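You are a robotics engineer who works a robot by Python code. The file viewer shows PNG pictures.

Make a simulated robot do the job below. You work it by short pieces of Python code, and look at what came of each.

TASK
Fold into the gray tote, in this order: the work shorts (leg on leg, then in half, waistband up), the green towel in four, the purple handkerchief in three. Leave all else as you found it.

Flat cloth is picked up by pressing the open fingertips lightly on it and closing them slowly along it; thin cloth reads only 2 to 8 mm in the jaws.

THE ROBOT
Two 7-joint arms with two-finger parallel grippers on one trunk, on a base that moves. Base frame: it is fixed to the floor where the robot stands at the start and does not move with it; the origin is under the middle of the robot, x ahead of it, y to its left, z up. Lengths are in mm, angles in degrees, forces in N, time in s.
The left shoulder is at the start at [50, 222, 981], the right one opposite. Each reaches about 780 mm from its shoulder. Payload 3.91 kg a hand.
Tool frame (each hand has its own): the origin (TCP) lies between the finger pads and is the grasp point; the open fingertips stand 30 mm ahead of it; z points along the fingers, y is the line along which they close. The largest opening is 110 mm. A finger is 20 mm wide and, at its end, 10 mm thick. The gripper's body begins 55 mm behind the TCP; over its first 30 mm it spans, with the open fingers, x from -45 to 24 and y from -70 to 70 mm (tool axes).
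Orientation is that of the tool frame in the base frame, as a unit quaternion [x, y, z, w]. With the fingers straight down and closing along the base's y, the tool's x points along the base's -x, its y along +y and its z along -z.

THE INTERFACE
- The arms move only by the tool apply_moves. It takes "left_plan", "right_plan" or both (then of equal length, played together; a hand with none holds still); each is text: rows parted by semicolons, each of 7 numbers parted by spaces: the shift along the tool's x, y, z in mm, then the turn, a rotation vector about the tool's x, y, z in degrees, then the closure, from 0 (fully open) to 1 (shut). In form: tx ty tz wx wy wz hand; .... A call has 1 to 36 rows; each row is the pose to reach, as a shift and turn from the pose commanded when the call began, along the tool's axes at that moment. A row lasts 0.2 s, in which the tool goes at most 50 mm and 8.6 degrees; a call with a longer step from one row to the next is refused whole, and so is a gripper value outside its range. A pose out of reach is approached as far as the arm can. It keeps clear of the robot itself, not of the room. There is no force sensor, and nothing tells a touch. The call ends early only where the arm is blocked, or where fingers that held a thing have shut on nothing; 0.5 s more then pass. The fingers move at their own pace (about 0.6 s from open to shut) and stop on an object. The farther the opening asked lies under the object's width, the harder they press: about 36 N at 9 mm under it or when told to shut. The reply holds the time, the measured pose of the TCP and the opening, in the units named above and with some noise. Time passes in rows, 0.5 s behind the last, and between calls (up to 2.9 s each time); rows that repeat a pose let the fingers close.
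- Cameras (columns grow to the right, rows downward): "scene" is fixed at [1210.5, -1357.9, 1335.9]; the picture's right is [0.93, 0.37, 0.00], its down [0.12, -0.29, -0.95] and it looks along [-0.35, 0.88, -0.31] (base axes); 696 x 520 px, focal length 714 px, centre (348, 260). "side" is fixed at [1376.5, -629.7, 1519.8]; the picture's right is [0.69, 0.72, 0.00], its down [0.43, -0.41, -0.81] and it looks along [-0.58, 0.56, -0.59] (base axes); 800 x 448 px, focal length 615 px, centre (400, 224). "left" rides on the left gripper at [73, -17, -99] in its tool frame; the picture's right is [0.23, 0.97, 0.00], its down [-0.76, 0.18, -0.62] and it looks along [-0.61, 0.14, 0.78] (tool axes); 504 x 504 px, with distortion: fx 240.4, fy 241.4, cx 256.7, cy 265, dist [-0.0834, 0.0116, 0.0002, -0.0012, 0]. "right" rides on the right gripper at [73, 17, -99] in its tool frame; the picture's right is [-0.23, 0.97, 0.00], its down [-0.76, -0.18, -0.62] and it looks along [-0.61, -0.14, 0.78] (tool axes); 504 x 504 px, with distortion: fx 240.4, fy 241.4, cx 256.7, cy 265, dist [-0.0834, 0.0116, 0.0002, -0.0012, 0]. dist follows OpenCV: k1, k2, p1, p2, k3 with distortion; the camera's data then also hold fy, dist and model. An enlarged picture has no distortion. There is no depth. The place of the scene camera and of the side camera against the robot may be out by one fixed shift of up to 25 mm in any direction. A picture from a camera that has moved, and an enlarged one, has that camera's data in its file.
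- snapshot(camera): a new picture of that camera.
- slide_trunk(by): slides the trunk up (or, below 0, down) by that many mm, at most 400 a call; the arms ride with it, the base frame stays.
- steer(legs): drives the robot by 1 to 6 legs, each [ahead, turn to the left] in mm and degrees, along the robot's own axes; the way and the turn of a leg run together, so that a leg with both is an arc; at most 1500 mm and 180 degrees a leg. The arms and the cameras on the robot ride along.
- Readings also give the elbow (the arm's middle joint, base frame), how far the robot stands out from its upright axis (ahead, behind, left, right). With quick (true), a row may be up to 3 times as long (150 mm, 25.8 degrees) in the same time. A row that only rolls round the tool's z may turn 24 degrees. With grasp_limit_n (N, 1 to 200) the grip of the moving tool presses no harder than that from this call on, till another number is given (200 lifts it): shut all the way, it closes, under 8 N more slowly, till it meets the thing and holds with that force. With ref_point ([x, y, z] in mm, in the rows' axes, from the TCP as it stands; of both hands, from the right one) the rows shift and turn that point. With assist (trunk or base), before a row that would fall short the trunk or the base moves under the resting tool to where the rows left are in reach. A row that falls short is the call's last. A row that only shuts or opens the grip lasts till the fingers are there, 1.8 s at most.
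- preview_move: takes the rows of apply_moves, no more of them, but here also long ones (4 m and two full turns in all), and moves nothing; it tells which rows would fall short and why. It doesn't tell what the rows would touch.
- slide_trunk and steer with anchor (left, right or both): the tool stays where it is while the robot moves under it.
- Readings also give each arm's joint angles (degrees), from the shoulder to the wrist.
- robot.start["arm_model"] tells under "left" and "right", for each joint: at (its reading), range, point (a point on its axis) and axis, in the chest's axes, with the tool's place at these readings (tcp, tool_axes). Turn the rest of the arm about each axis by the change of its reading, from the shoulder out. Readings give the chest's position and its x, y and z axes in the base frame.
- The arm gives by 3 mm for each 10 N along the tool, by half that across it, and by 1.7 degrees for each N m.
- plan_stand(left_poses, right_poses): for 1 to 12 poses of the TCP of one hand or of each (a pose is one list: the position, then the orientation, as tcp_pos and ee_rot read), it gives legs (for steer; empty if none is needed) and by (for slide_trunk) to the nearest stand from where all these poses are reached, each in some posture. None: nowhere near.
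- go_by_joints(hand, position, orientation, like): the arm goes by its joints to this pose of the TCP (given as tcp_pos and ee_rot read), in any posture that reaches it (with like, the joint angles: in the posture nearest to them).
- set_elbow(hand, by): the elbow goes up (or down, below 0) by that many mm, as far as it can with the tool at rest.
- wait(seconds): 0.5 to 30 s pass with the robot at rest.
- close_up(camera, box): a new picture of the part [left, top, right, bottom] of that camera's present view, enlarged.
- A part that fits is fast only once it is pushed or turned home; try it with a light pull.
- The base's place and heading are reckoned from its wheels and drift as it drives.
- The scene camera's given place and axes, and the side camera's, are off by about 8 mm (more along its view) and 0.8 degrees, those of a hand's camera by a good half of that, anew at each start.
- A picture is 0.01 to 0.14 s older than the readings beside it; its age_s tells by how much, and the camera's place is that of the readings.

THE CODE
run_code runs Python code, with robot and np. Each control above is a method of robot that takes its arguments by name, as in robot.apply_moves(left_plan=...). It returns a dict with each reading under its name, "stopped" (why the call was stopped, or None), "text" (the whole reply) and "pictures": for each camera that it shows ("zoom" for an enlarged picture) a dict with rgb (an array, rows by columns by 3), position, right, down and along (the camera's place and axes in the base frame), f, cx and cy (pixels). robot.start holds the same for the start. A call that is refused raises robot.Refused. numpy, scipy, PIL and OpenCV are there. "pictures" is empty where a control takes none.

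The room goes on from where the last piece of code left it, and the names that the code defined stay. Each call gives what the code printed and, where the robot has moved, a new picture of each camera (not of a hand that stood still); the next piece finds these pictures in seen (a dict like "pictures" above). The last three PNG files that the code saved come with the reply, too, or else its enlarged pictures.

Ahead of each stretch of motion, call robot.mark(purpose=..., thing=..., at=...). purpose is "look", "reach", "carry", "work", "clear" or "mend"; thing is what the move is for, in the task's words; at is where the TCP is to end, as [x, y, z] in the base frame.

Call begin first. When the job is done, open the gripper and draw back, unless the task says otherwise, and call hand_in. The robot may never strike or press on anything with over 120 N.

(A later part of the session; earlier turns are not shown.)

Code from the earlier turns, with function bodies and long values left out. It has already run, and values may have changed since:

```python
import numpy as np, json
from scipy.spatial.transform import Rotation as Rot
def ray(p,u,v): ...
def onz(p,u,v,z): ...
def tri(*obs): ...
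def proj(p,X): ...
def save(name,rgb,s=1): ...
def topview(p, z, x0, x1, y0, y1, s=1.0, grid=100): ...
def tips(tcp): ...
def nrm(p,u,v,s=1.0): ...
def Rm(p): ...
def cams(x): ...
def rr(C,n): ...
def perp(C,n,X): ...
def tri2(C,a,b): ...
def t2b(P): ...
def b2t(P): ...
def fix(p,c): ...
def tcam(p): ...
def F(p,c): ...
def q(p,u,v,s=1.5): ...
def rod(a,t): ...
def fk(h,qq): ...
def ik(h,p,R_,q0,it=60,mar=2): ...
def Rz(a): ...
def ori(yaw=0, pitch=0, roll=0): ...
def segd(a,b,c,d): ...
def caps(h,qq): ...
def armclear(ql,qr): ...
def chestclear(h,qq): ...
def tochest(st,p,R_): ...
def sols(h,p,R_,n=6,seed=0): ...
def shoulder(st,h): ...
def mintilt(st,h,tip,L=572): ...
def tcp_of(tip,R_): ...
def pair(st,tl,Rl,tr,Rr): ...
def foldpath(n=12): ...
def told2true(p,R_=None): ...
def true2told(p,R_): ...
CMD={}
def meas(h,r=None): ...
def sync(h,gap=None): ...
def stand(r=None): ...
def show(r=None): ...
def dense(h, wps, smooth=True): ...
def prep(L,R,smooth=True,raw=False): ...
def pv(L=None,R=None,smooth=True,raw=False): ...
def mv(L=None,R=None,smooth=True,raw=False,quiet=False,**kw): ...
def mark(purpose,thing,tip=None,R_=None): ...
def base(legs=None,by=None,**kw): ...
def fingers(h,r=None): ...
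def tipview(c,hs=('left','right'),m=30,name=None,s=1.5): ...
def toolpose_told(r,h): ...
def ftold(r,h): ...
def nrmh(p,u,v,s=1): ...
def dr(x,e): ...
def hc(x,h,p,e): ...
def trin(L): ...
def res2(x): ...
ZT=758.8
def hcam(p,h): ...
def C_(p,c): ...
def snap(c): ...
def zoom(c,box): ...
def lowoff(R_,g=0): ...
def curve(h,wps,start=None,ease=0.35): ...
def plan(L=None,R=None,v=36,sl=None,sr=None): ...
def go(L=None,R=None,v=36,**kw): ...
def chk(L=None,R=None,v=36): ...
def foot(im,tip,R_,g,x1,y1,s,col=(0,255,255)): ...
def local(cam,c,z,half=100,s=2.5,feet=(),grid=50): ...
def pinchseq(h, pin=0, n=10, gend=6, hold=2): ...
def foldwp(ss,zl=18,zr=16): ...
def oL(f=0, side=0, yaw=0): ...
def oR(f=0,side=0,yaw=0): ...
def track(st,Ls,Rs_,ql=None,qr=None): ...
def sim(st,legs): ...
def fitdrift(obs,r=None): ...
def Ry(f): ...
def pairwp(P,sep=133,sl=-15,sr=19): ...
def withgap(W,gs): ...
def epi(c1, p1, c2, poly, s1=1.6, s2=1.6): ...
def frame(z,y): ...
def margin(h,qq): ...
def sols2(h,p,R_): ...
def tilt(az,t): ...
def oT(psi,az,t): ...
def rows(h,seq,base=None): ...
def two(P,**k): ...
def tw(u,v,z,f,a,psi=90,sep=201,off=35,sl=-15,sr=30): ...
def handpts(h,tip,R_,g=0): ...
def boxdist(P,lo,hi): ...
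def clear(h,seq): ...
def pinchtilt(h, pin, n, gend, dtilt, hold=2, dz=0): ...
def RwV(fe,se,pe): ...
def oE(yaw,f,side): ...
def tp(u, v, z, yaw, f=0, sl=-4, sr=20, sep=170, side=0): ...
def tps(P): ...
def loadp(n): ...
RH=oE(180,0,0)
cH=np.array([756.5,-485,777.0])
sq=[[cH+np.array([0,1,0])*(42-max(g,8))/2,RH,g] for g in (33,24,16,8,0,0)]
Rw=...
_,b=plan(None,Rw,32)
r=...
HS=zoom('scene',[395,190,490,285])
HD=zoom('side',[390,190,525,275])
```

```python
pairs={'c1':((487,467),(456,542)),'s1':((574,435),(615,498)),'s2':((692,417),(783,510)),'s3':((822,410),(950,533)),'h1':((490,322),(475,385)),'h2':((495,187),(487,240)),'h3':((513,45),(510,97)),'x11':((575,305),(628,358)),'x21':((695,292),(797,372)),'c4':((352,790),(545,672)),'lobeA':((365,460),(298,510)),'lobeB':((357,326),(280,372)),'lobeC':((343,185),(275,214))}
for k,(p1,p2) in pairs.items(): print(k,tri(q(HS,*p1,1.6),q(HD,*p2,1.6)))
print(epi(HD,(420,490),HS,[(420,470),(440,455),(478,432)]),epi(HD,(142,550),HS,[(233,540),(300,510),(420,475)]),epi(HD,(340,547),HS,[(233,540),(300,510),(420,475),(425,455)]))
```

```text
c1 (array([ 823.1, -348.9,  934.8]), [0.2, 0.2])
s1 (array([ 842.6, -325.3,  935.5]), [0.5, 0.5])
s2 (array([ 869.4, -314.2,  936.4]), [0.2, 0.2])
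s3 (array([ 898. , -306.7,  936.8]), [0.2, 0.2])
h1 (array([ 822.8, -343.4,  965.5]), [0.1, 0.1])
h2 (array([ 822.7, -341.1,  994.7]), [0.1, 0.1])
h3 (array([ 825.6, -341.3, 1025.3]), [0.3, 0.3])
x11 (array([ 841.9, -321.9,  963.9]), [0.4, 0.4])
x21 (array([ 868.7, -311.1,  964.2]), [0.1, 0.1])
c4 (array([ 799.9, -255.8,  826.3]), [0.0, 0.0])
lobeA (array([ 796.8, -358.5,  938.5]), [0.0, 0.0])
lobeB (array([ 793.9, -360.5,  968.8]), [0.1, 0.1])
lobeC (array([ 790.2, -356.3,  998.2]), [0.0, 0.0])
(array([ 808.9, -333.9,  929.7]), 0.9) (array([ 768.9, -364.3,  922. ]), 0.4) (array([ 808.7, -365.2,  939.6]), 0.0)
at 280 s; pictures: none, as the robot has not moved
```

```python
def oH(az,pitch=80): return Rz(az+90)@oL(0,-pitch)   # left hand near horizontal, pointing to azimuth az, camera on top
for az,yw in[(-30,-215),(-45,-230)]:
    RHr=oE(yw,0,12)
    Rw=[([855,-310,1175],oE((yw-90)/2,2,12),0),([880,-300,1175],RHr,0)]
    c=np.array([859,-277,945.]);Rl=oH(az,88)
    Lw=[([800,-165,940],oH((az-90)/2,82),40),(c-Rl[:,2]*95,Rl,40)]
    a,b=plan(Lw,Rw,36)
    A=a[1::2]+[[c+Rl[:,2]*25,Rl,40],[np.array([850,-180,1010]),oH(az/2-45,55),0],[np.array([830,-40,1080]),oL(0,-10),0]]
    B=b[1::2]+[b[-1],[np.array([855,-295,1130]),oE((yw-90)/2,2,12),0],[np.array([830,-290,1060]),oR(0,12),0]]
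    r=pv(A,B,raw=True);print(az,len(a))
```

```text
left max step [149.   54.6] rows 13
right max step [74.1 62.9] rows 13
left hand would fall short: row 8, 9, 10, 11, 12 (row 8: joint 3, 7 at its end (1 is at the shoulder); short by 18.0 mm and 6.0 degrees; another posture of the arm reaches the last pose; with assist the robot looks for a place from which the rows are in reach)
-30 21
left max step [148.   50.6] rows 14
right max step [74.1 70.4] rows 14
left hand would fall short: row 10, 11, 12, 13 (row 10: joint 3, 7 at its end (1 is at the shoulder); short by 7.0 mm and 3.0 degrees; another posture of the arm reaches the last pose; with assist the robot looks for a place from which the rows are in reach)
-45 23
at 280 s; pictures: scene, side
```

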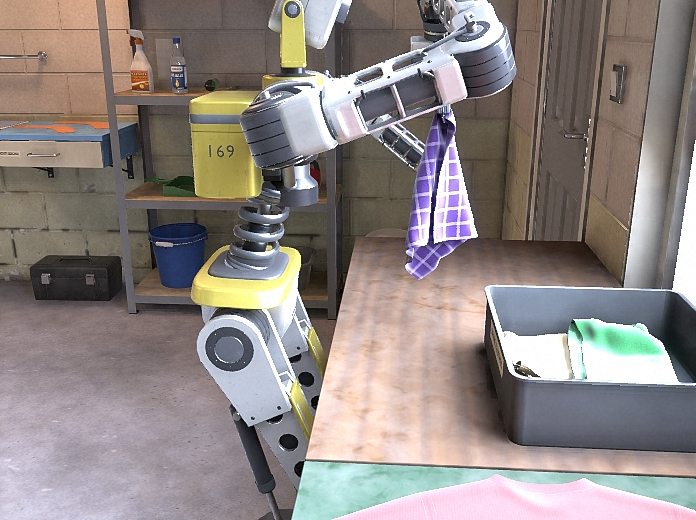

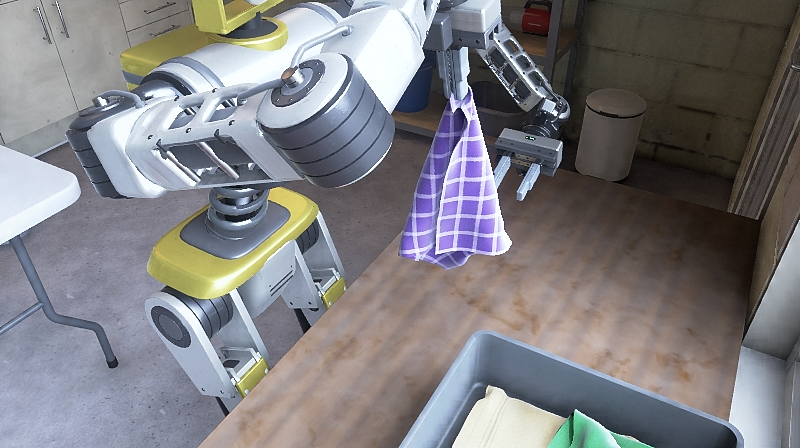

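```python
import io,contextlib
def quiet(f,*a,**k):
    with contextlib.redirect_stdout(io.StringIO()): return f(*a,**k)
def trial(pos,az,yw,pitch=88):
    RHr=oE(yw,0,12);pos=np.array(pos,float)
    Rw=[((pos+[830,-320,1175])/2,oE((yw-90)/2,2,12),0),(pos,RHr,0)]
    c=pos+Rz(yw+90)@np.array([-7,-30,-230.]);Rl=oH(az,pitch)
    Lw=[(c-Rl[:,2]*95,Rl,40)]
    a,b=plan(Lw,Rw,36)
    A=a[1::2]+[a[-1],[c+Rl[:,2]*25,Rl,40],[(c+[830,-40,1080])/2,oH(az/2-45,50),0],[np.array([830,-40,1080]),oL(0,-10),0]]
    B=b[1::2]+[b[-1],b[-1],[(pos+[830,-290,1060])/2,oE((yw-90)/2,2,12),0],[np.array([830,-290,1060]),oR(0,12),0]]
    r=quiet(pv,A,B,raw=True);print(pos,az,yw,pitch,len(A),r['text'][:110])
for pos in[(880,-300,1175),(960,-290,1175),(1020,-290,1175)]:
    for az,yw in[(-40,-225),(-55,-240),(-65,-250)]:
        trial(pos,az,yw)
```

```text
[ 880. -300. 1175.] -40 -225 88 15 left hand would fall short: row 9, 10, 11, 12, 13, 14 (row 9: joint 3, 7 at its end (1 is at the shoulder); sh
[ 880. -300. 1175.] -55 -240 88 16 left hand would fall short: row 14, 15 (row 14: joint 3, 7 at its end (1 is at the shoulder); short by 109.0 m
[ 880. -300. 1175.] -65 -250 88 17 every row is in reach
[ 960. -290. 1175.] -40 -225 88 15 left hand would fall short: row 9, 10, 11, 12, 13, 14 (row 9: joint 3, 7 at its end (1 is at the shoulder); sh
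[ 960. -290. 1175.] -55 -240 88 16 every row is in reach
[ 960. -290. 1175.] -65 -250 88 17 every row is in reach
[1020. -290. 1175.] -40 -225 88 15 every row is in reach
[1020. -290. 1175.] -55 -240 88 16 every row is in reach
[1020. -290. 1175.] -65 -250 88 17 every row is in reach
at 280 s; pictures: scene, side
```

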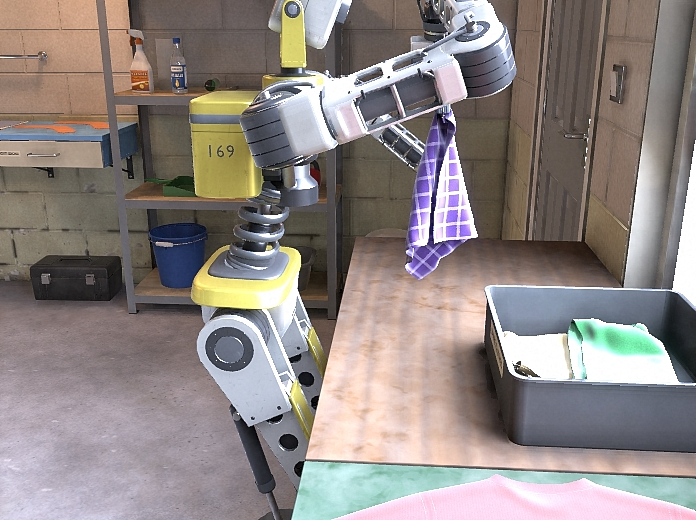

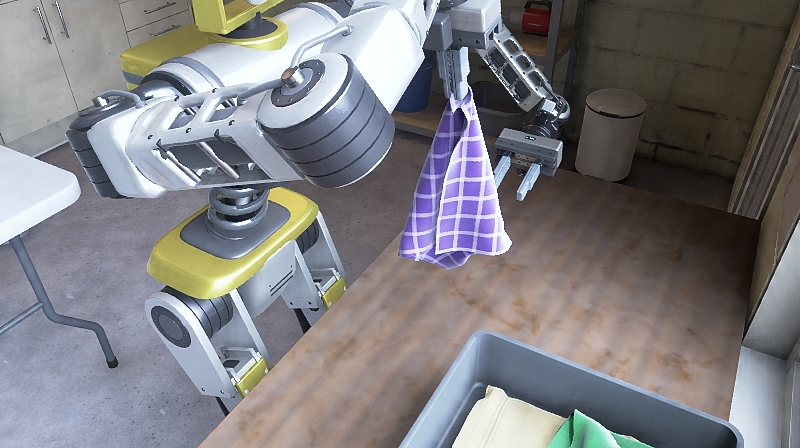

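```python
posH=np.array([950,-285,1175.]);RHr=oE(-250,0,12)
Rw=[((posH+[830,-320,1175])/2,oE(-170,2,12),0),(posH,RHr,0)]
c=posH+Rz(-160)@np.array([-7,-30,-230.]);Rl=oH(-65,88);print(c)
Lw=[(c-Rl[:,2]*115,Rl,40)]
a,b=plan(Lw,Rw,40)
r=pv(a,b,raw=True)
if 'short' not in r['text']:
    mark('carry','purple handkerchief',posH,RHr)
    r=mv(a,b,raw=True)
    HL=snap('left');save('e3.png',HL['rgb'],1.8)
```

```text
[ 946.31724405 -254.41508037  945.        ]
left max step [2.4 1.4] rows 24
right max step [6.3 8. ] rows 24
every row is in reach
t 285.2 stopped None stand (np.float64(530.3), np.float64(-401.5), np.float64(-0.0), 199.7)
  left tip [ 898.9 -149.9  949.4] dev [1.1 0.3 0.4] ang 0.2 gap 39.4 q [58, 87, -103, 104, 20, 55, -144] elbow [ 609.  116. 1157.]
  right tip [ 949.2 -284.5 1175.3] dev [-0.8  0.5  0.3] ang 0.1 gap 2.4 q [117, -3, -86, 64, -62, 92, 142] elbow [ 842. -589. 1317.]
at 286 s; pictures: scene, right, left, side, e3.png
```

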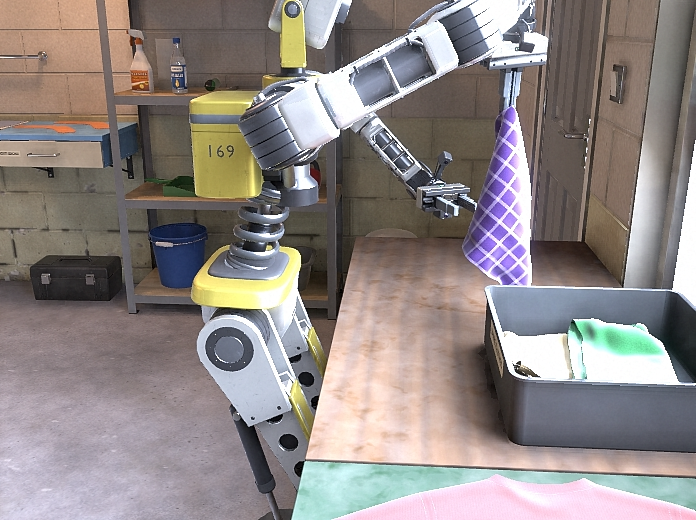

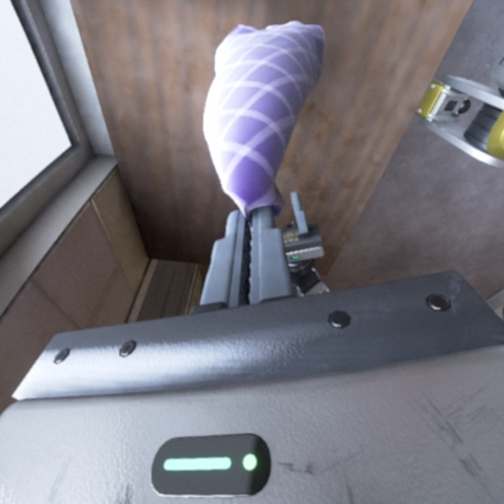

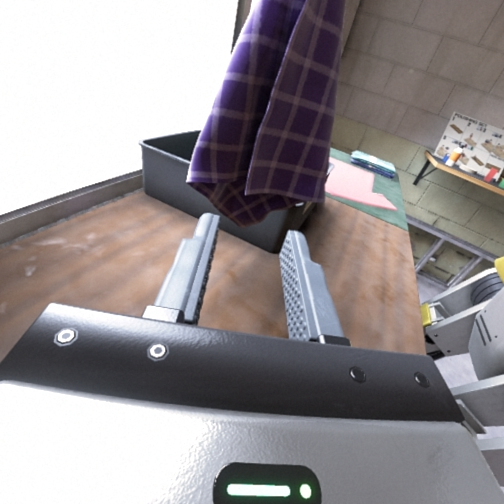

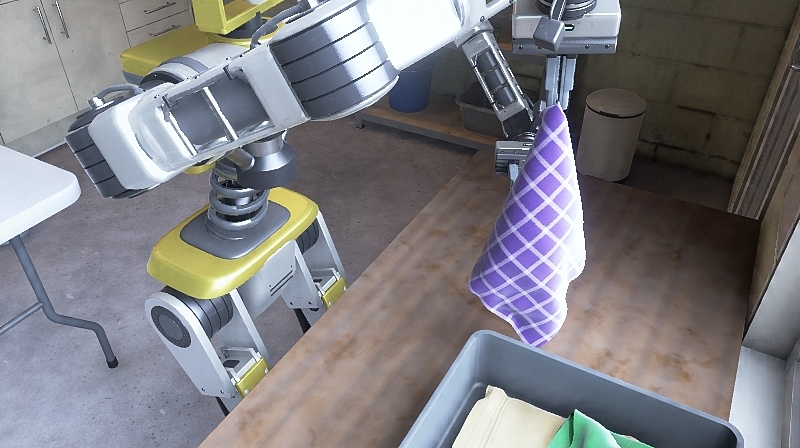

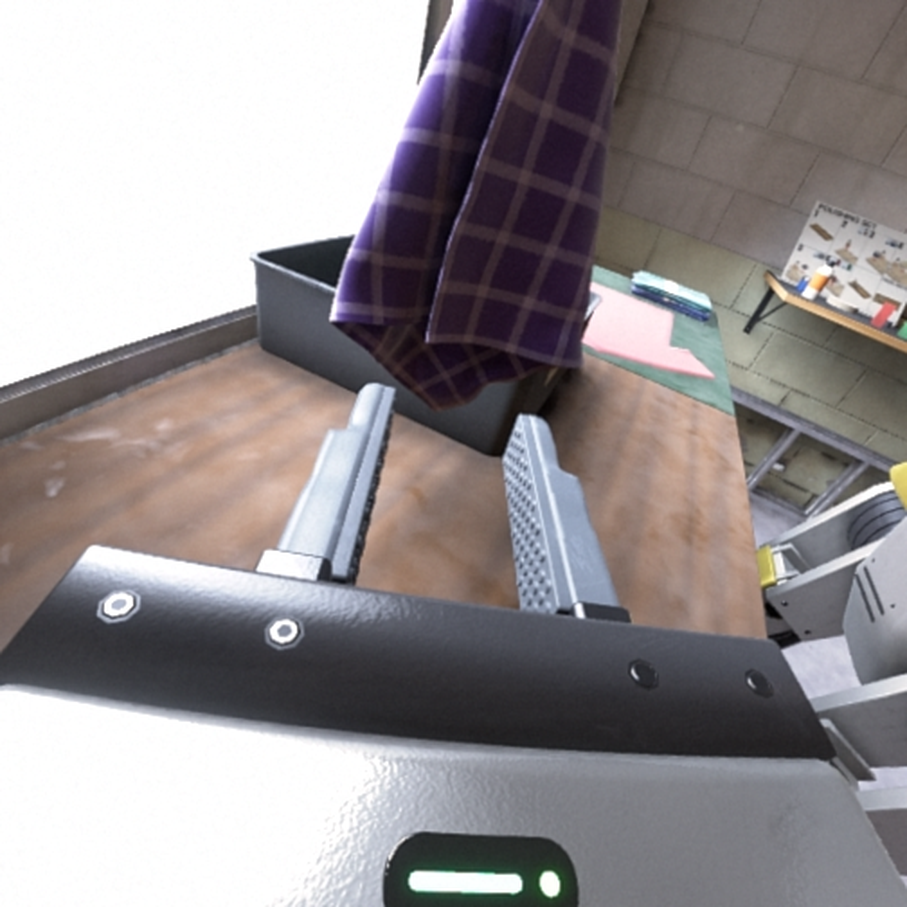

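```python
HL=zoom('left',[180,90,330,240]);HL2=zoom('left',[180,90,330,240])
save('e1.png',HL['rgb'],2);save('e2.png',np.hstack([HL['rgb'],HL2['rgb']]),1)
print(np.abs(HL['rgb'].astype(int)-HL2['rgb']).mean())
```

```text
4.0992785231376505
at 287 s; pictures: e1.png, e2.png
```

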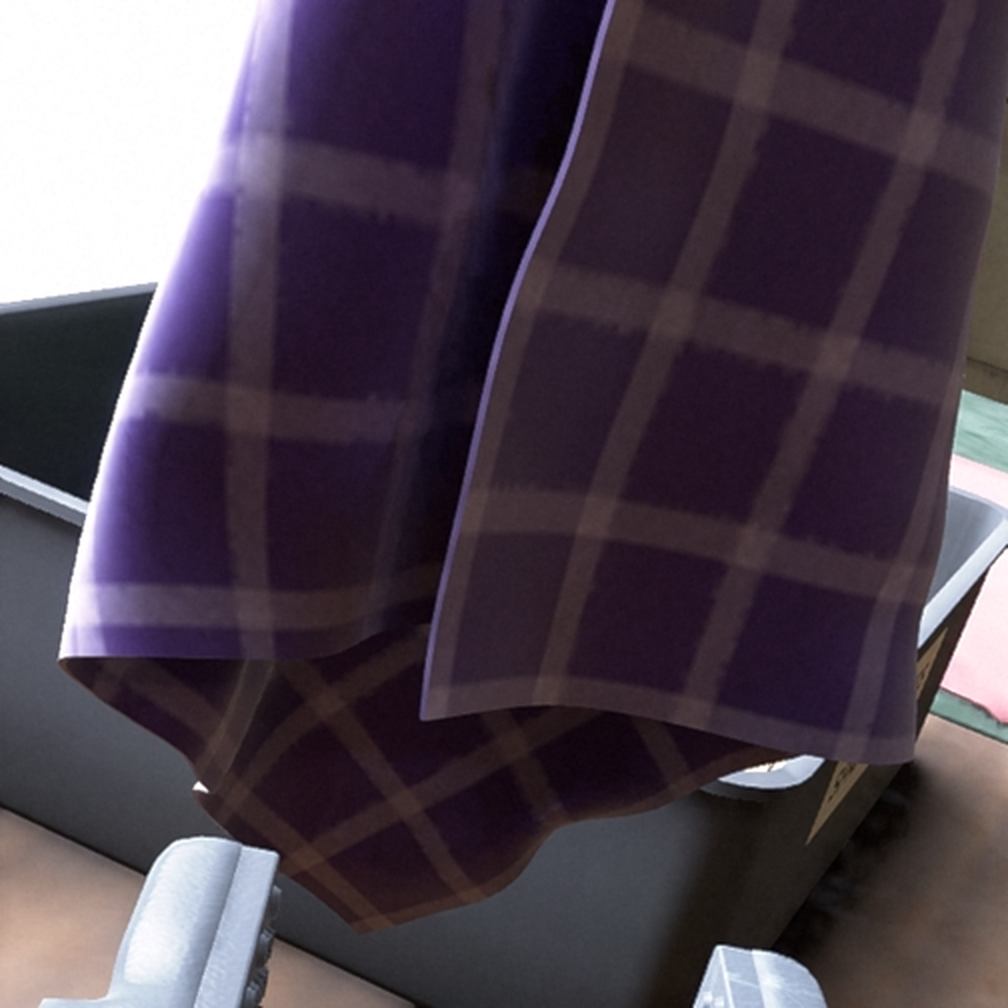

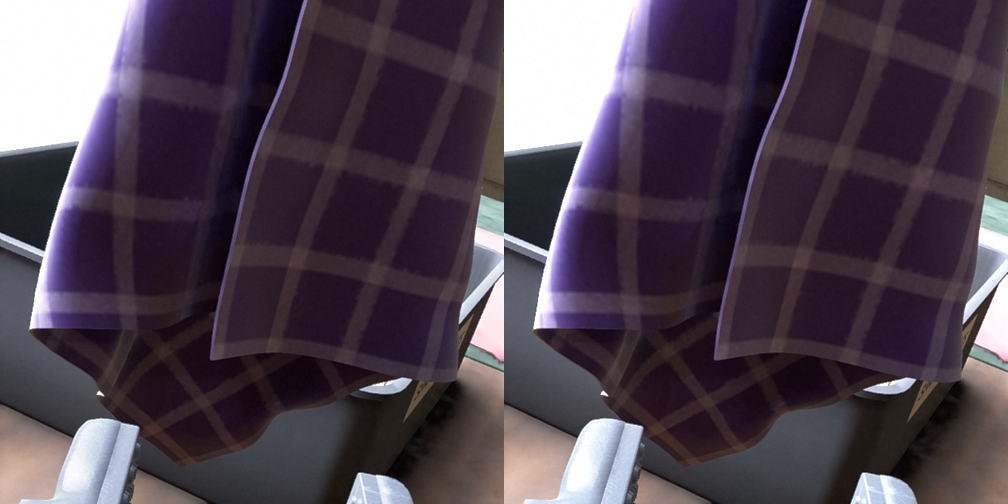

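```python
from scipy.optimize import least_squares
P3={'c1':(823.1,-348.9,934.8),'s1':(842.6,-325.3,935.5),'s2':(869.4,-314.2,936.4),'s3':(898,-306.7,936.8),'h1':(822.8,-343.4,965.5),'h2':(822.7,-341.1,994.7),'h3':(825.6,-341.3,1025.3),'x11':(841.9,-321.9,963.9),'x21':(868.7,-311.1,964.2)}
I2={'c1':(422,718),'s1':(548,692),'s2':(698,705),'s3':(858,742),'h1':(475,512),'h2':(530,278),'h3':(612,38),'x11':(593,520),'x21':(752,550)}
X3=np.array([P3[k] for k in P3]);U2=np.array([q(HL,*I2[k],2)[1:] for k in P3])
tip0=np.array([829.7,-318.7,1175.9]);tip1=meas('right')[0]
def tf(p,X): return (Rot.from_rotvec(p[:3]).as_matrix()@Rz(-160)@(X-tip0).T).T+tip1+p[3:]
sol=least_squares(lambda p:np.r_[(proj(HL,tf(p,X3))-U2).ravel(),p[3:]*0.15],np.zeros(6))
print(np.degrees(sol.x[:3]).round(1),sol.x[3:].round(1),np.abs(sol.fun).max())
for k,X in zip(P3,tf(sol.x,X3)): print(k,X.round(1),onz(*q(HL,*I2[k],2),P3[k][2]).round(1))
print('lobe',tf(sol.x,np.array([(796.8,-358.5,938.5),(808.9,-333.9,929.7),(808.7,-365.2,939.6)])).round(), [onz(*q(HL,*p,2),z).round() for p,z in[((253,610),938.5),((62,660),939),((330,652),934),((390,630),931),((425,622),930)]])
```

```text
[ 3.1 -1.4 -0.4] [  0.3  -3.8 -10.2] 5.9644664809486585
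c1 [ 951.5 -244.9  925.9] [ 943.3 -226.   934.8]
s1 [ 941.  -273.6  924.8] [ 933.6 -249.4  935.5]
s2 [ 919.5 -293.1  924.2] [ 913.9 -264.7  936.4]
s3 [ 895.1 -309.7  923.1] [ 889.3 -274.7  936.8]
h1 [ 952.9 -251.6  956.4] [ 940.6 -223.7  965.5]
h2 [ 953.  -255.3  985.4] [ 936.3 -215.7  994.7]
h3 [ 949.4 -257.7 1015.9] [ 889.3 -106.1 1025.3]
x11 [ 942.1 -278.1  953.1] [ 931.2 -242.9  963.9]
x21 [ 920.5 -297.3  951.8] [ 911.1 -255.1  964.2]
lobe [[ 973. -227.  931.]
 [ 970. -254.  921.]
 [ 959. -225.  932.]] [array([ 974., -229.,  938.]), array([ 980., -192.,  939.]), array([ 964., -236.,  934.]), array([ 966., -258.,  931.]), array([ 964., -269.,  930.])]
at 287 s; pictures: none, as the robot has not moved
```

```python
Rl=oH(-90,86)
Lw=[([925,-185,949],oH(-80,87),36),([938,-215,948],Rl,34)]
r=chk(Lw,None,v=20)
if 'short' not in r['text']:
    mark('reach','purple handkerchief',Lw[-1][0],Rl)
    r=go(Lw,None,v=20)
    HL2=zoom('left',[160,120,340,300]);save('e1.png',HL2['rgb'],2)
```

```text
left max step [12.1  3.7] rows 8
every row is in reach
t 288.6 stopped None stand (np.float64(530.3), np.float64(-401.5), np.float64(-0.0), 200.1)
  left tip [ 939.8 -214.9  948.8] dev [1.8 0.1 0.8] ang 0.3 gap 33.4 q [71, 65, -107, 85, 4, 68, -125] elbow [ 714.   81. 1129.]
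  right tip [ 949.4 -284.8 1175.2] dev [-0.6  0.2  0.2] ang 0.0 gap 2.4 q [117, -3, -86, 64, -62, 92, 142] elbow [ 842. -589. 1318.]
at 289 s; pictures: scene, left, side, e1.png
```

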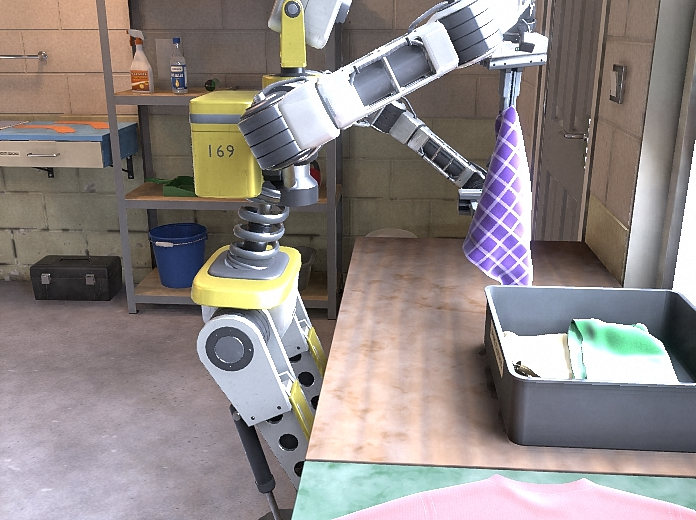

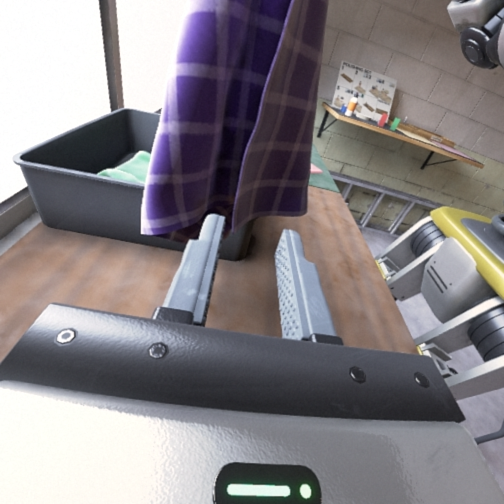

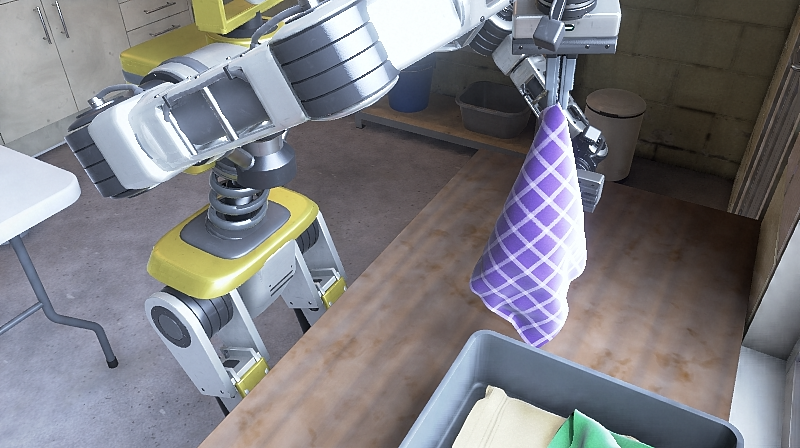

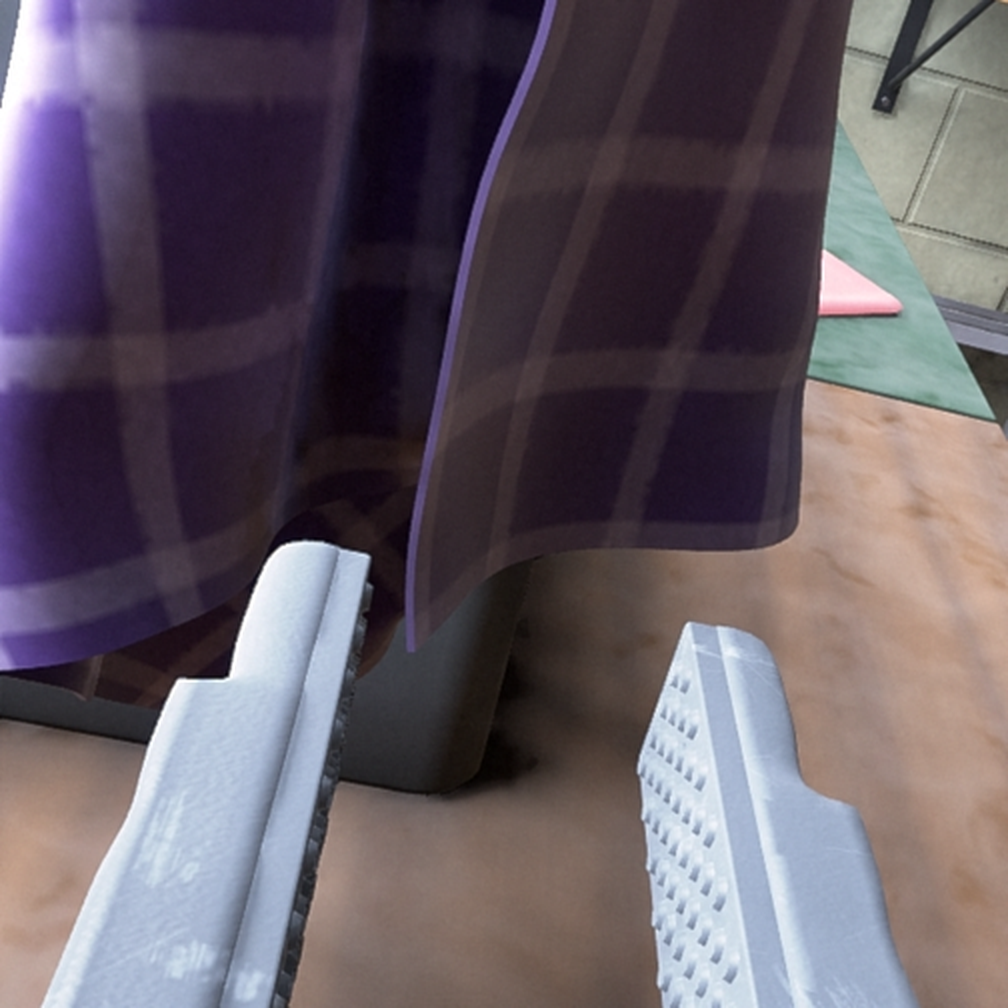

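```python
print('c1',tri(q(HL,422,718,2),q(HL2,411,651,2)))
print('h1',tri(q(HL,475,512,2),q(HL2,447,415,2)),'h2',tri(q(HL,530,278,2),q(HL2,505,178,2)),'x11',tri(q(HL,593,520,2),q(HL2,527,383,2)))
print('lobeA',tri(q(HL,253,610,2),q(HL2,175,570,2)),'lobeB',tri(q(HL,250,412,2),q(HL2,140,358,2)))
print(epi(HL,(390,630),HL2,[(100,655),(200,615),(250,572),(280,525),(320,510)],2,2),epi(HL,(330,652),HL2,[(100,655),(200,615),(250,572),(280,525),(320,510)],2,2))
P,Rq=meas('left');print('far finger face',P-Rq[:,1]*33.4/2)
```

```text
c1 (array([ 951.2, -244.8,  925.7]), [0.3, 0.3])
h1 (array([ 952.5, -253.2,  956.5]), [1.1, 1.1]) h2 (array([ 950.8, -250.6,  987.9]), [0.0, 0.0]) x11 (array([ 941.8, -274.9,  954.1]), [0.4, 0.4])
lobeA (array([ 984.2, -245.9,  930.6]), [0.2, 0.2]) lobeB (array([ 989.6, -247.5,  958.8]), [0.1, 0.1])
(array([ 973.5, -274.8,  923.5]), 0.0) (array([ 976.9, -260. ,  922.3]), 0.0)
far finger face [ 956.54366018 -214.86358784  948.81383513]
at 289 s; pictures: none, as the robot has not moved
```

```python
a,_=plan([([939.5,-240,946.5],Rl,34),([939.5,-274,945],Rl,34)],None,16)
a+= [[np.array([939.5+d,-274,945.]),Rl,g] for d,g in((3,22),(6,10),(7,0),(7,0))]
mark('reach','purple handkerchief',a[-1][0],Rl)
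r=mv(a,None,raw=True)
HL2=zoom('left',[160,120,340,300]);save('e1.png',HL2['rgb'],2)
```

```text
t 296.1 stopped None stand (np.float64(530.3), np.float64(-401.5), np.float64(-0.0), 200.6)
  left tip [ 948.1 -273.7  945.8] dev [1.6 0.3 0.8] ang 0.2 gap 2.2 q [71, 59, -106, 89, 6, 59, -126] elbow [ 738.   66. 1120.]
  right tip [ 949.3 -284.7 1175.2] dev [-0.7  0.3  0.2] ang 0.0 gap 2.4 q [117, -3, -86, 64, -62, 92, 142] elbow [ 842. -589. 1318.]
at 296 s; pictures: scene, left, side, e1.png
```

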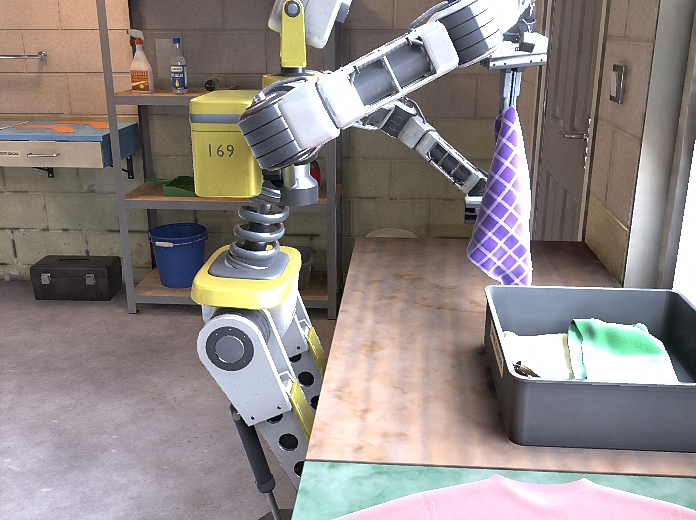

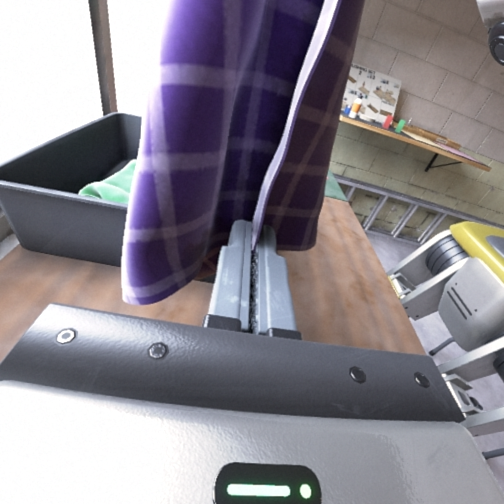

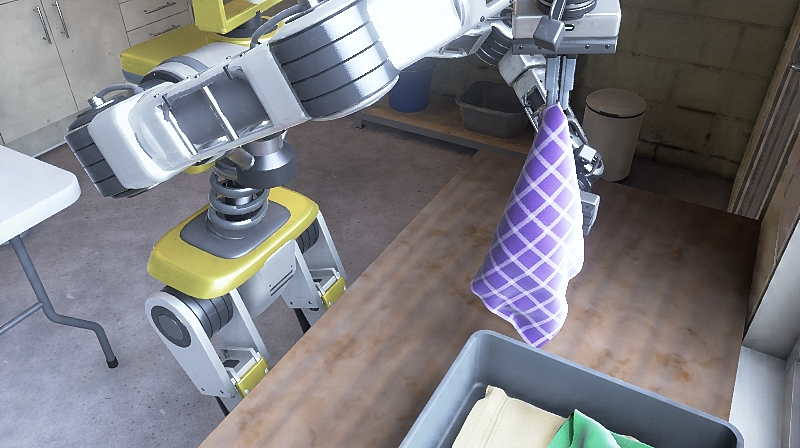

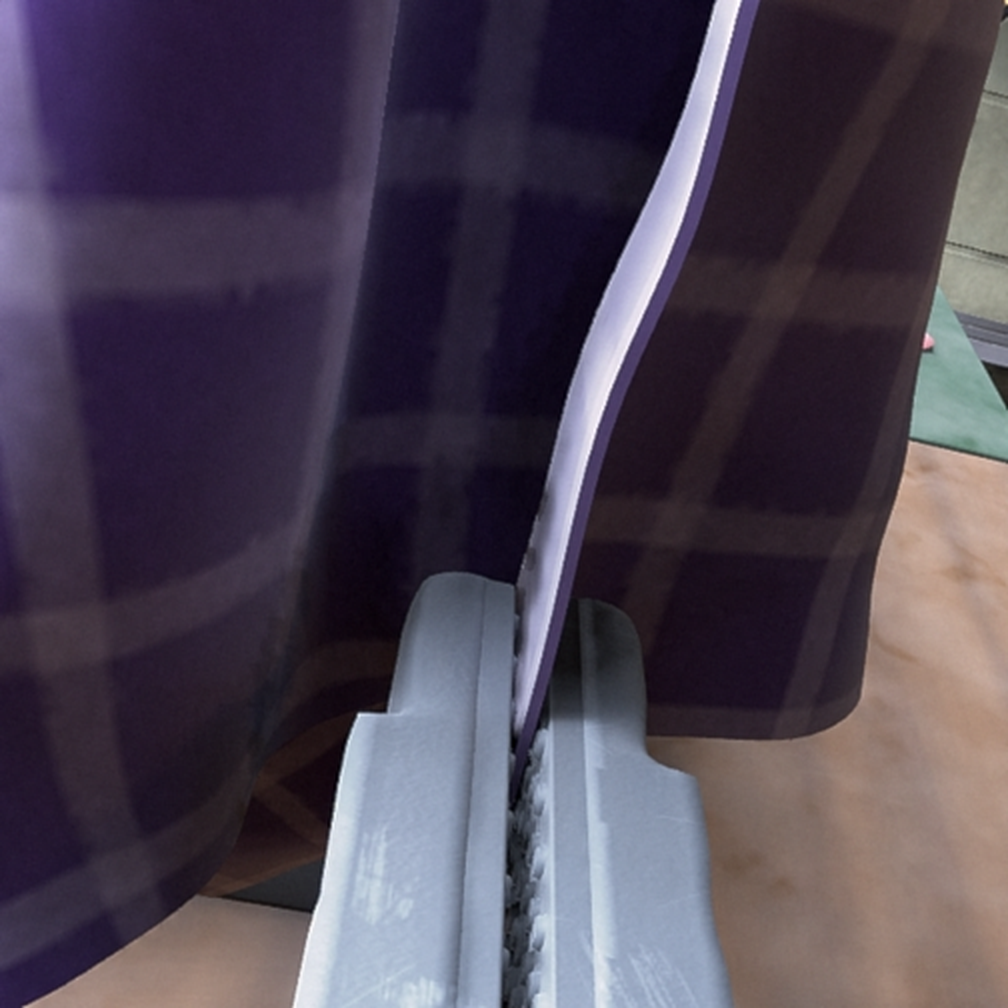

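```python
PR0=CMD['right'][0];PR1=np.array([1025,-303,1092.])
Lw=[];Rw=[]
for t in np.linspace(0,1,9)[1:]:
    th=np.radians(2.7+t*(93-2.7));d=229-8*min(1,t*2)
    pr=PR0+(PR1-PR0)*np.array([t,t,t**1.3])
    Rw.append((pr,oE(-250-18*t,8*t,12),0))
    Lw.append((pr+[0,d*np.sin(th),-d*np.cos(th)],Ry(8*t)@oL(0,-86+t*76),0))
a,b=plan(Lw,Rw,32)
print([round(np.linalg.norm(x[0]-y[0])) for x,y in zip(a,b)])
def hk(u,z,f,v=-82,sep=221,yw=-268,sl=-10,sr=12,du=0,dz=-11):
    return ([u,v,z],Ry(f)@oL(0,sl),0),([u+du,v-sep,z+dz],oE(yw,f,sr),0)
lay=[hk(985,1020,8),hk(920,950,10,yw=-262),hk(850,860,12,yw=-255),hk(795,778,16,yw=-245,dz=0,du=10)]
r=pv(a+[list(x[0]) for x in lay],b+[list(x[1]) for x in lay],raw=True)
if 'short' not in r['text']:
    mark('work','purple handkerchief',Lw[-1][0],Lw[-1][1])
    r=mv(a,b,raw=True)
    HS=zoom('scene',[430,110,640,330]);HD=zoom('side',[480,40,760,380])
    save('e1.png',HS['rgb'],1.5);save('e2.png',HD['rgb'],1.5)
```

```text
[228, 227, 225, 224, 222, 221, 219, 220, 220, 221, 221, 221, 220, 221]
left max step [114.8   6.5] rows 18
right max step [114.8  11.5] rows 18
every row is in reach
t 299.3 stopped None stand (np.float64(530.3), np.float64(-401.5), np.float64(-0.0), 200.5)
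  left tip [1025.2  -82.8 1104.9] dev [ 0.2 -0.5  1.3] ang 0.3 gap 2.2 q [128, 56, -119, 85, -64, 84, -66] elbow [ 727.   59. 1285.]
  right tip [1024.8 -302.  1092.5] dev [-0.2  1.   0.5] ang 0.5 gap 2.4 q [110, 0, -96, 65, -71, 79, 153] elbow [ 859. -602. 1282.]
at 300 s; pictures: scene, right, left, side, e1.png, e2.png
```

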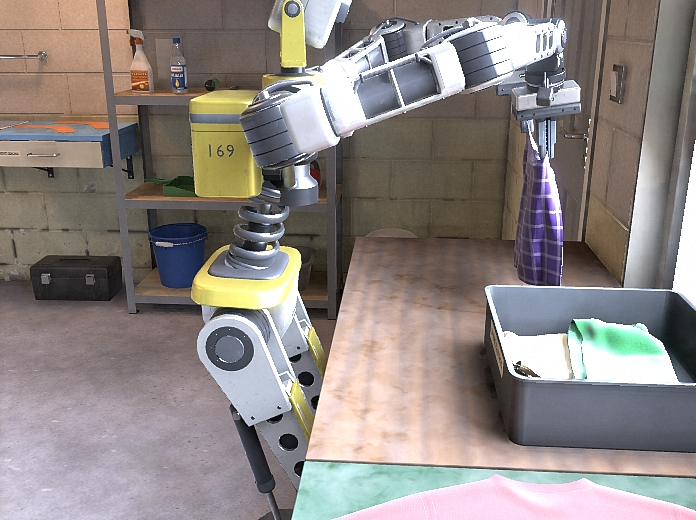

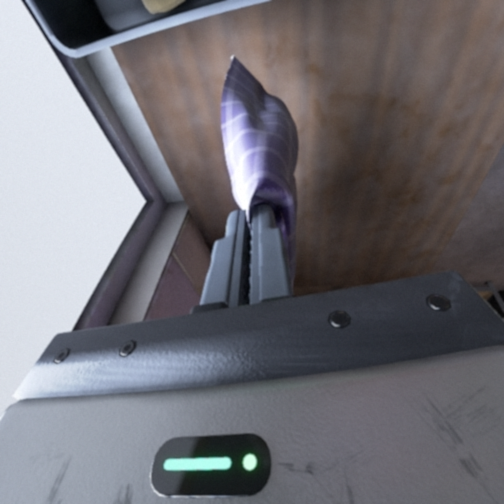

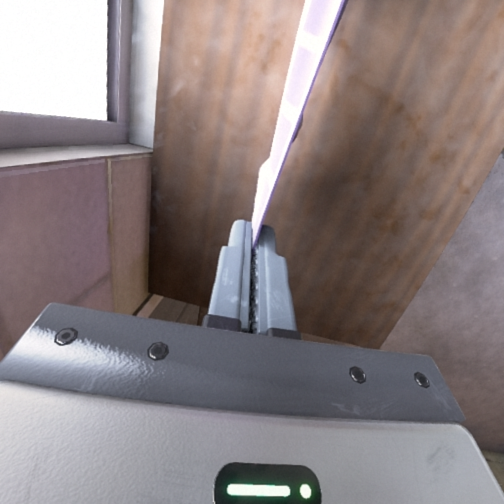

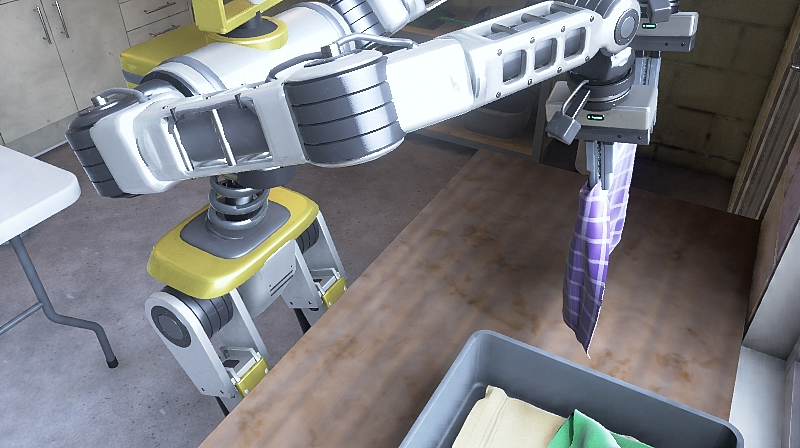

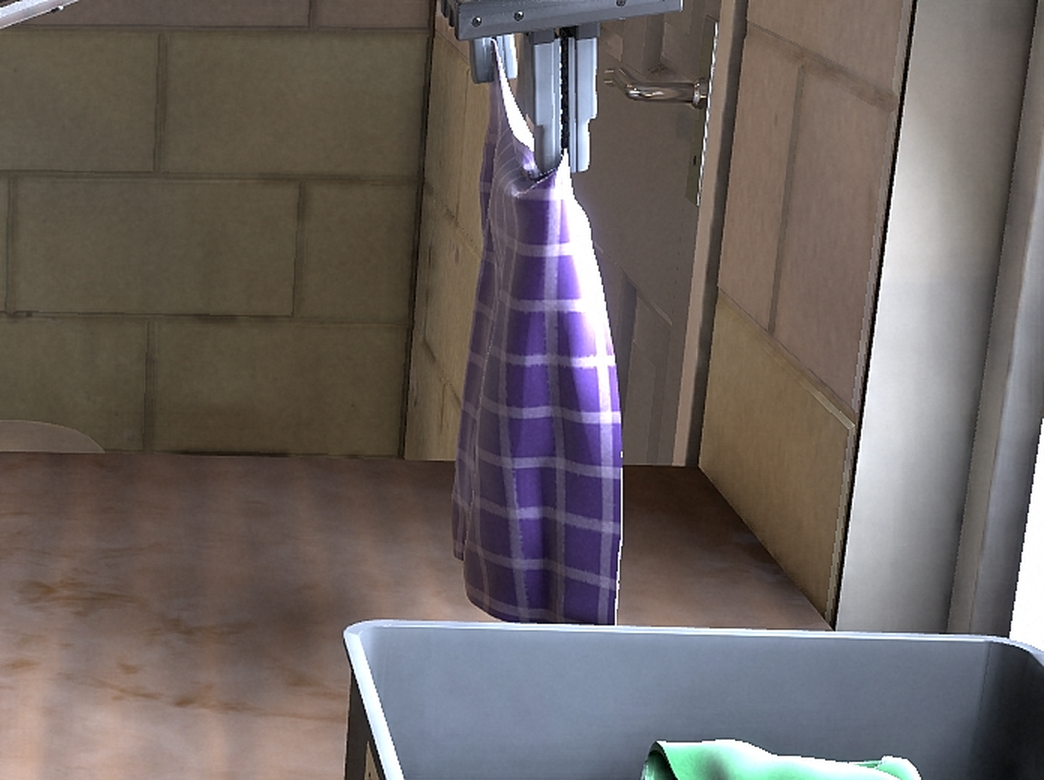

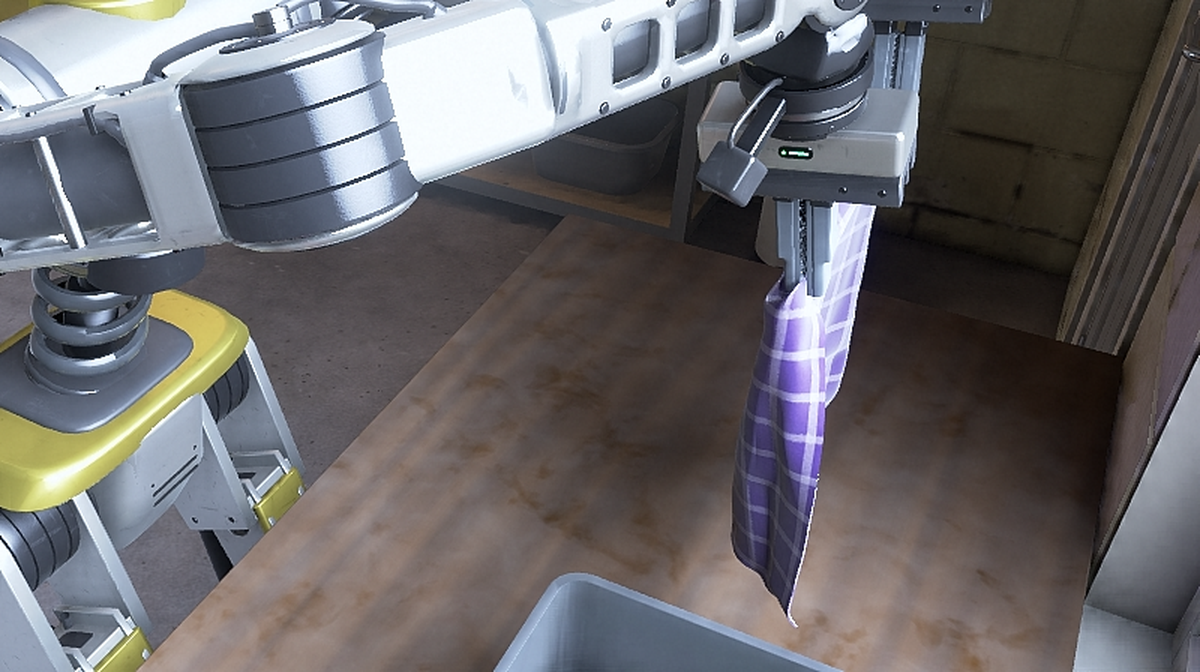

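```python
Rc=snap('right');HD2=zoom('side',[480,40,760,380])
print('c3',tri(q(HD,793,625,1.5),(Rc,233,56)))
print('c4',tri(q(HS,458,560,1.5),q(HD,829,405,1.5)))
print('belly',tri(q(HS,468,598,1.5),q(HD,735,555,1.5)))
save('e1.png',Rc['rgb'],1.5);save('e2.png',HD2['rgb'],1.2)
```

```text
c3 (array([1068.1, -347.5,  848.6]), [4.3, 4.3])
c4 (array([1031.1,    5.3,  777.7]), [12.1, 12.1])
belly (array([1005.9, -281.8,  839.7]), [8.7, 8.7])
at 301 s; pictures: e1.png, e2.png
```

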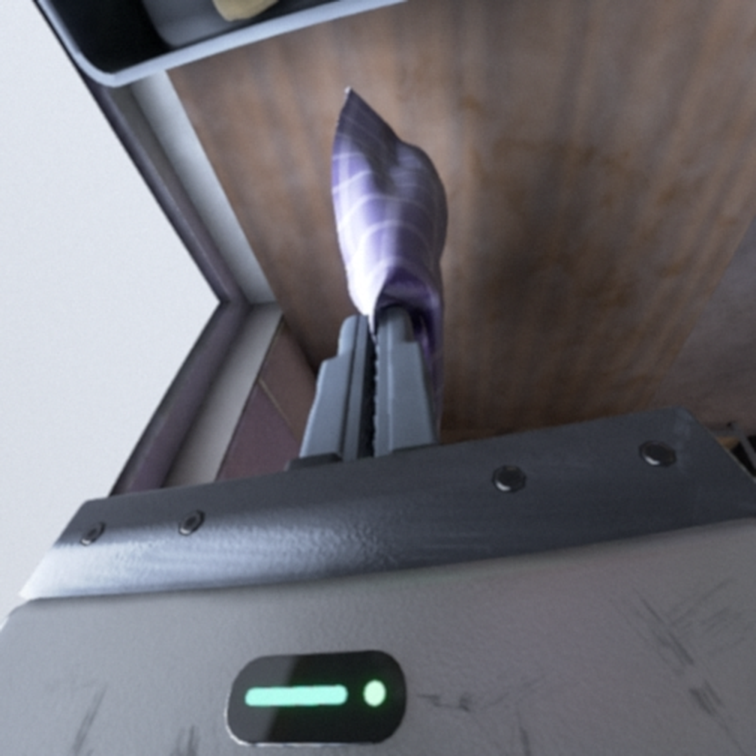

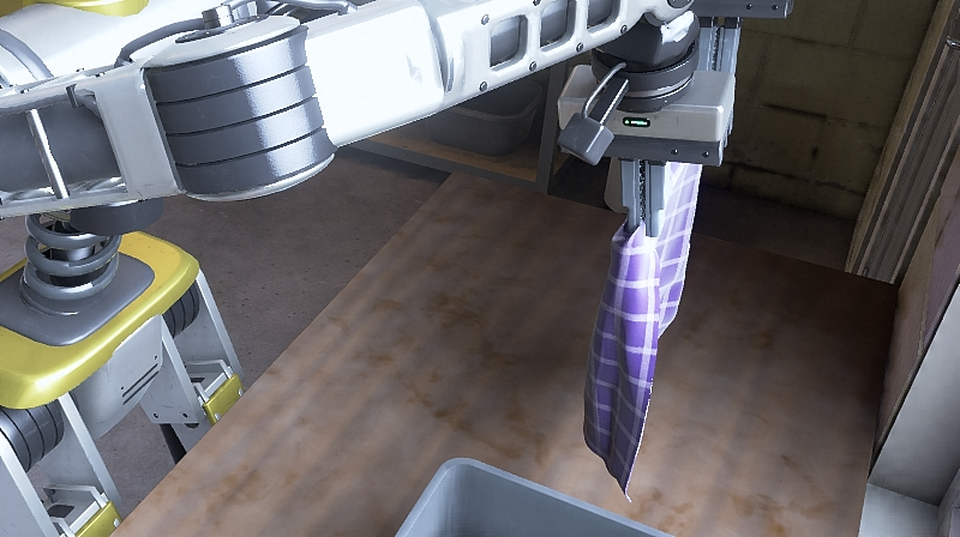

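```python
lay=[hk(1020,1040,8,v=-75),hk(975,1008,9,v=-73,du=1),hk(915,958,10,v=-73,yw=-264,du=4,dz=-10),hk(855,885,13,v=-73,yw=-258,du=8,dz=-8),hk(810,812,17,v=-73,yw=-251,du=11,dz=-3,sl=-6),hk(788,772,20,v=-73,yw=-246,dz=2,du=14,sl=-3)]
Lw=[x[0] for x in lay];Rw=[x[1] for x in lay]
a,b=plan(Lw,Rw,28);print(clear('left',a),clear('right',b))
r=pv(a,b,raw=True)
if 'short' not in r['text']:
    mark('work','purple handkerchief',Lw[-1][0],Lw[-1][1])
    r=mv(a,b,raw=True)
    S=snap('side')
    save('e1.png',topview(S,ZT+2,720,1120,-390,0,2.2,50));save('e2.png',zoom('side',[380,200,640,400])['rgb'],1.5)
    save('e3.png',zoom('scene',[370,240,560,340])['rgb'],1.5)
```

```text
(np.float64(183.6), np.float64(768.1)) (np.float64(93.7), np.float64(769.7))
left max step [32.1  2. ] rows 16
right max step [30.6  3.2] rows 16
every row is in reach
t 305.6 stopped None stand (np.float64(530.3), np.float64(-401.5), np.float64(-0.0), 200.1)
  left tip [788.9 -73.8 772.5] dev [ 0.9 -0.8  0.5] ang 0.4 gap 2.2 q [78, 91, -135, 133, -159, 41, -15] elbow [ 586.  118. 1165.]
  right tip [ 800.7 -291.7  775.5] dev [-1.3  2.3  1.5] ang 0.5 gap 2.4 q [49, 2, -100, 107, -155, 86, 172] elbow [ 800. -618.  981.]
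at 306 s; pictures: scene, right, left, side, e1.png, e2.png, e3.png
```

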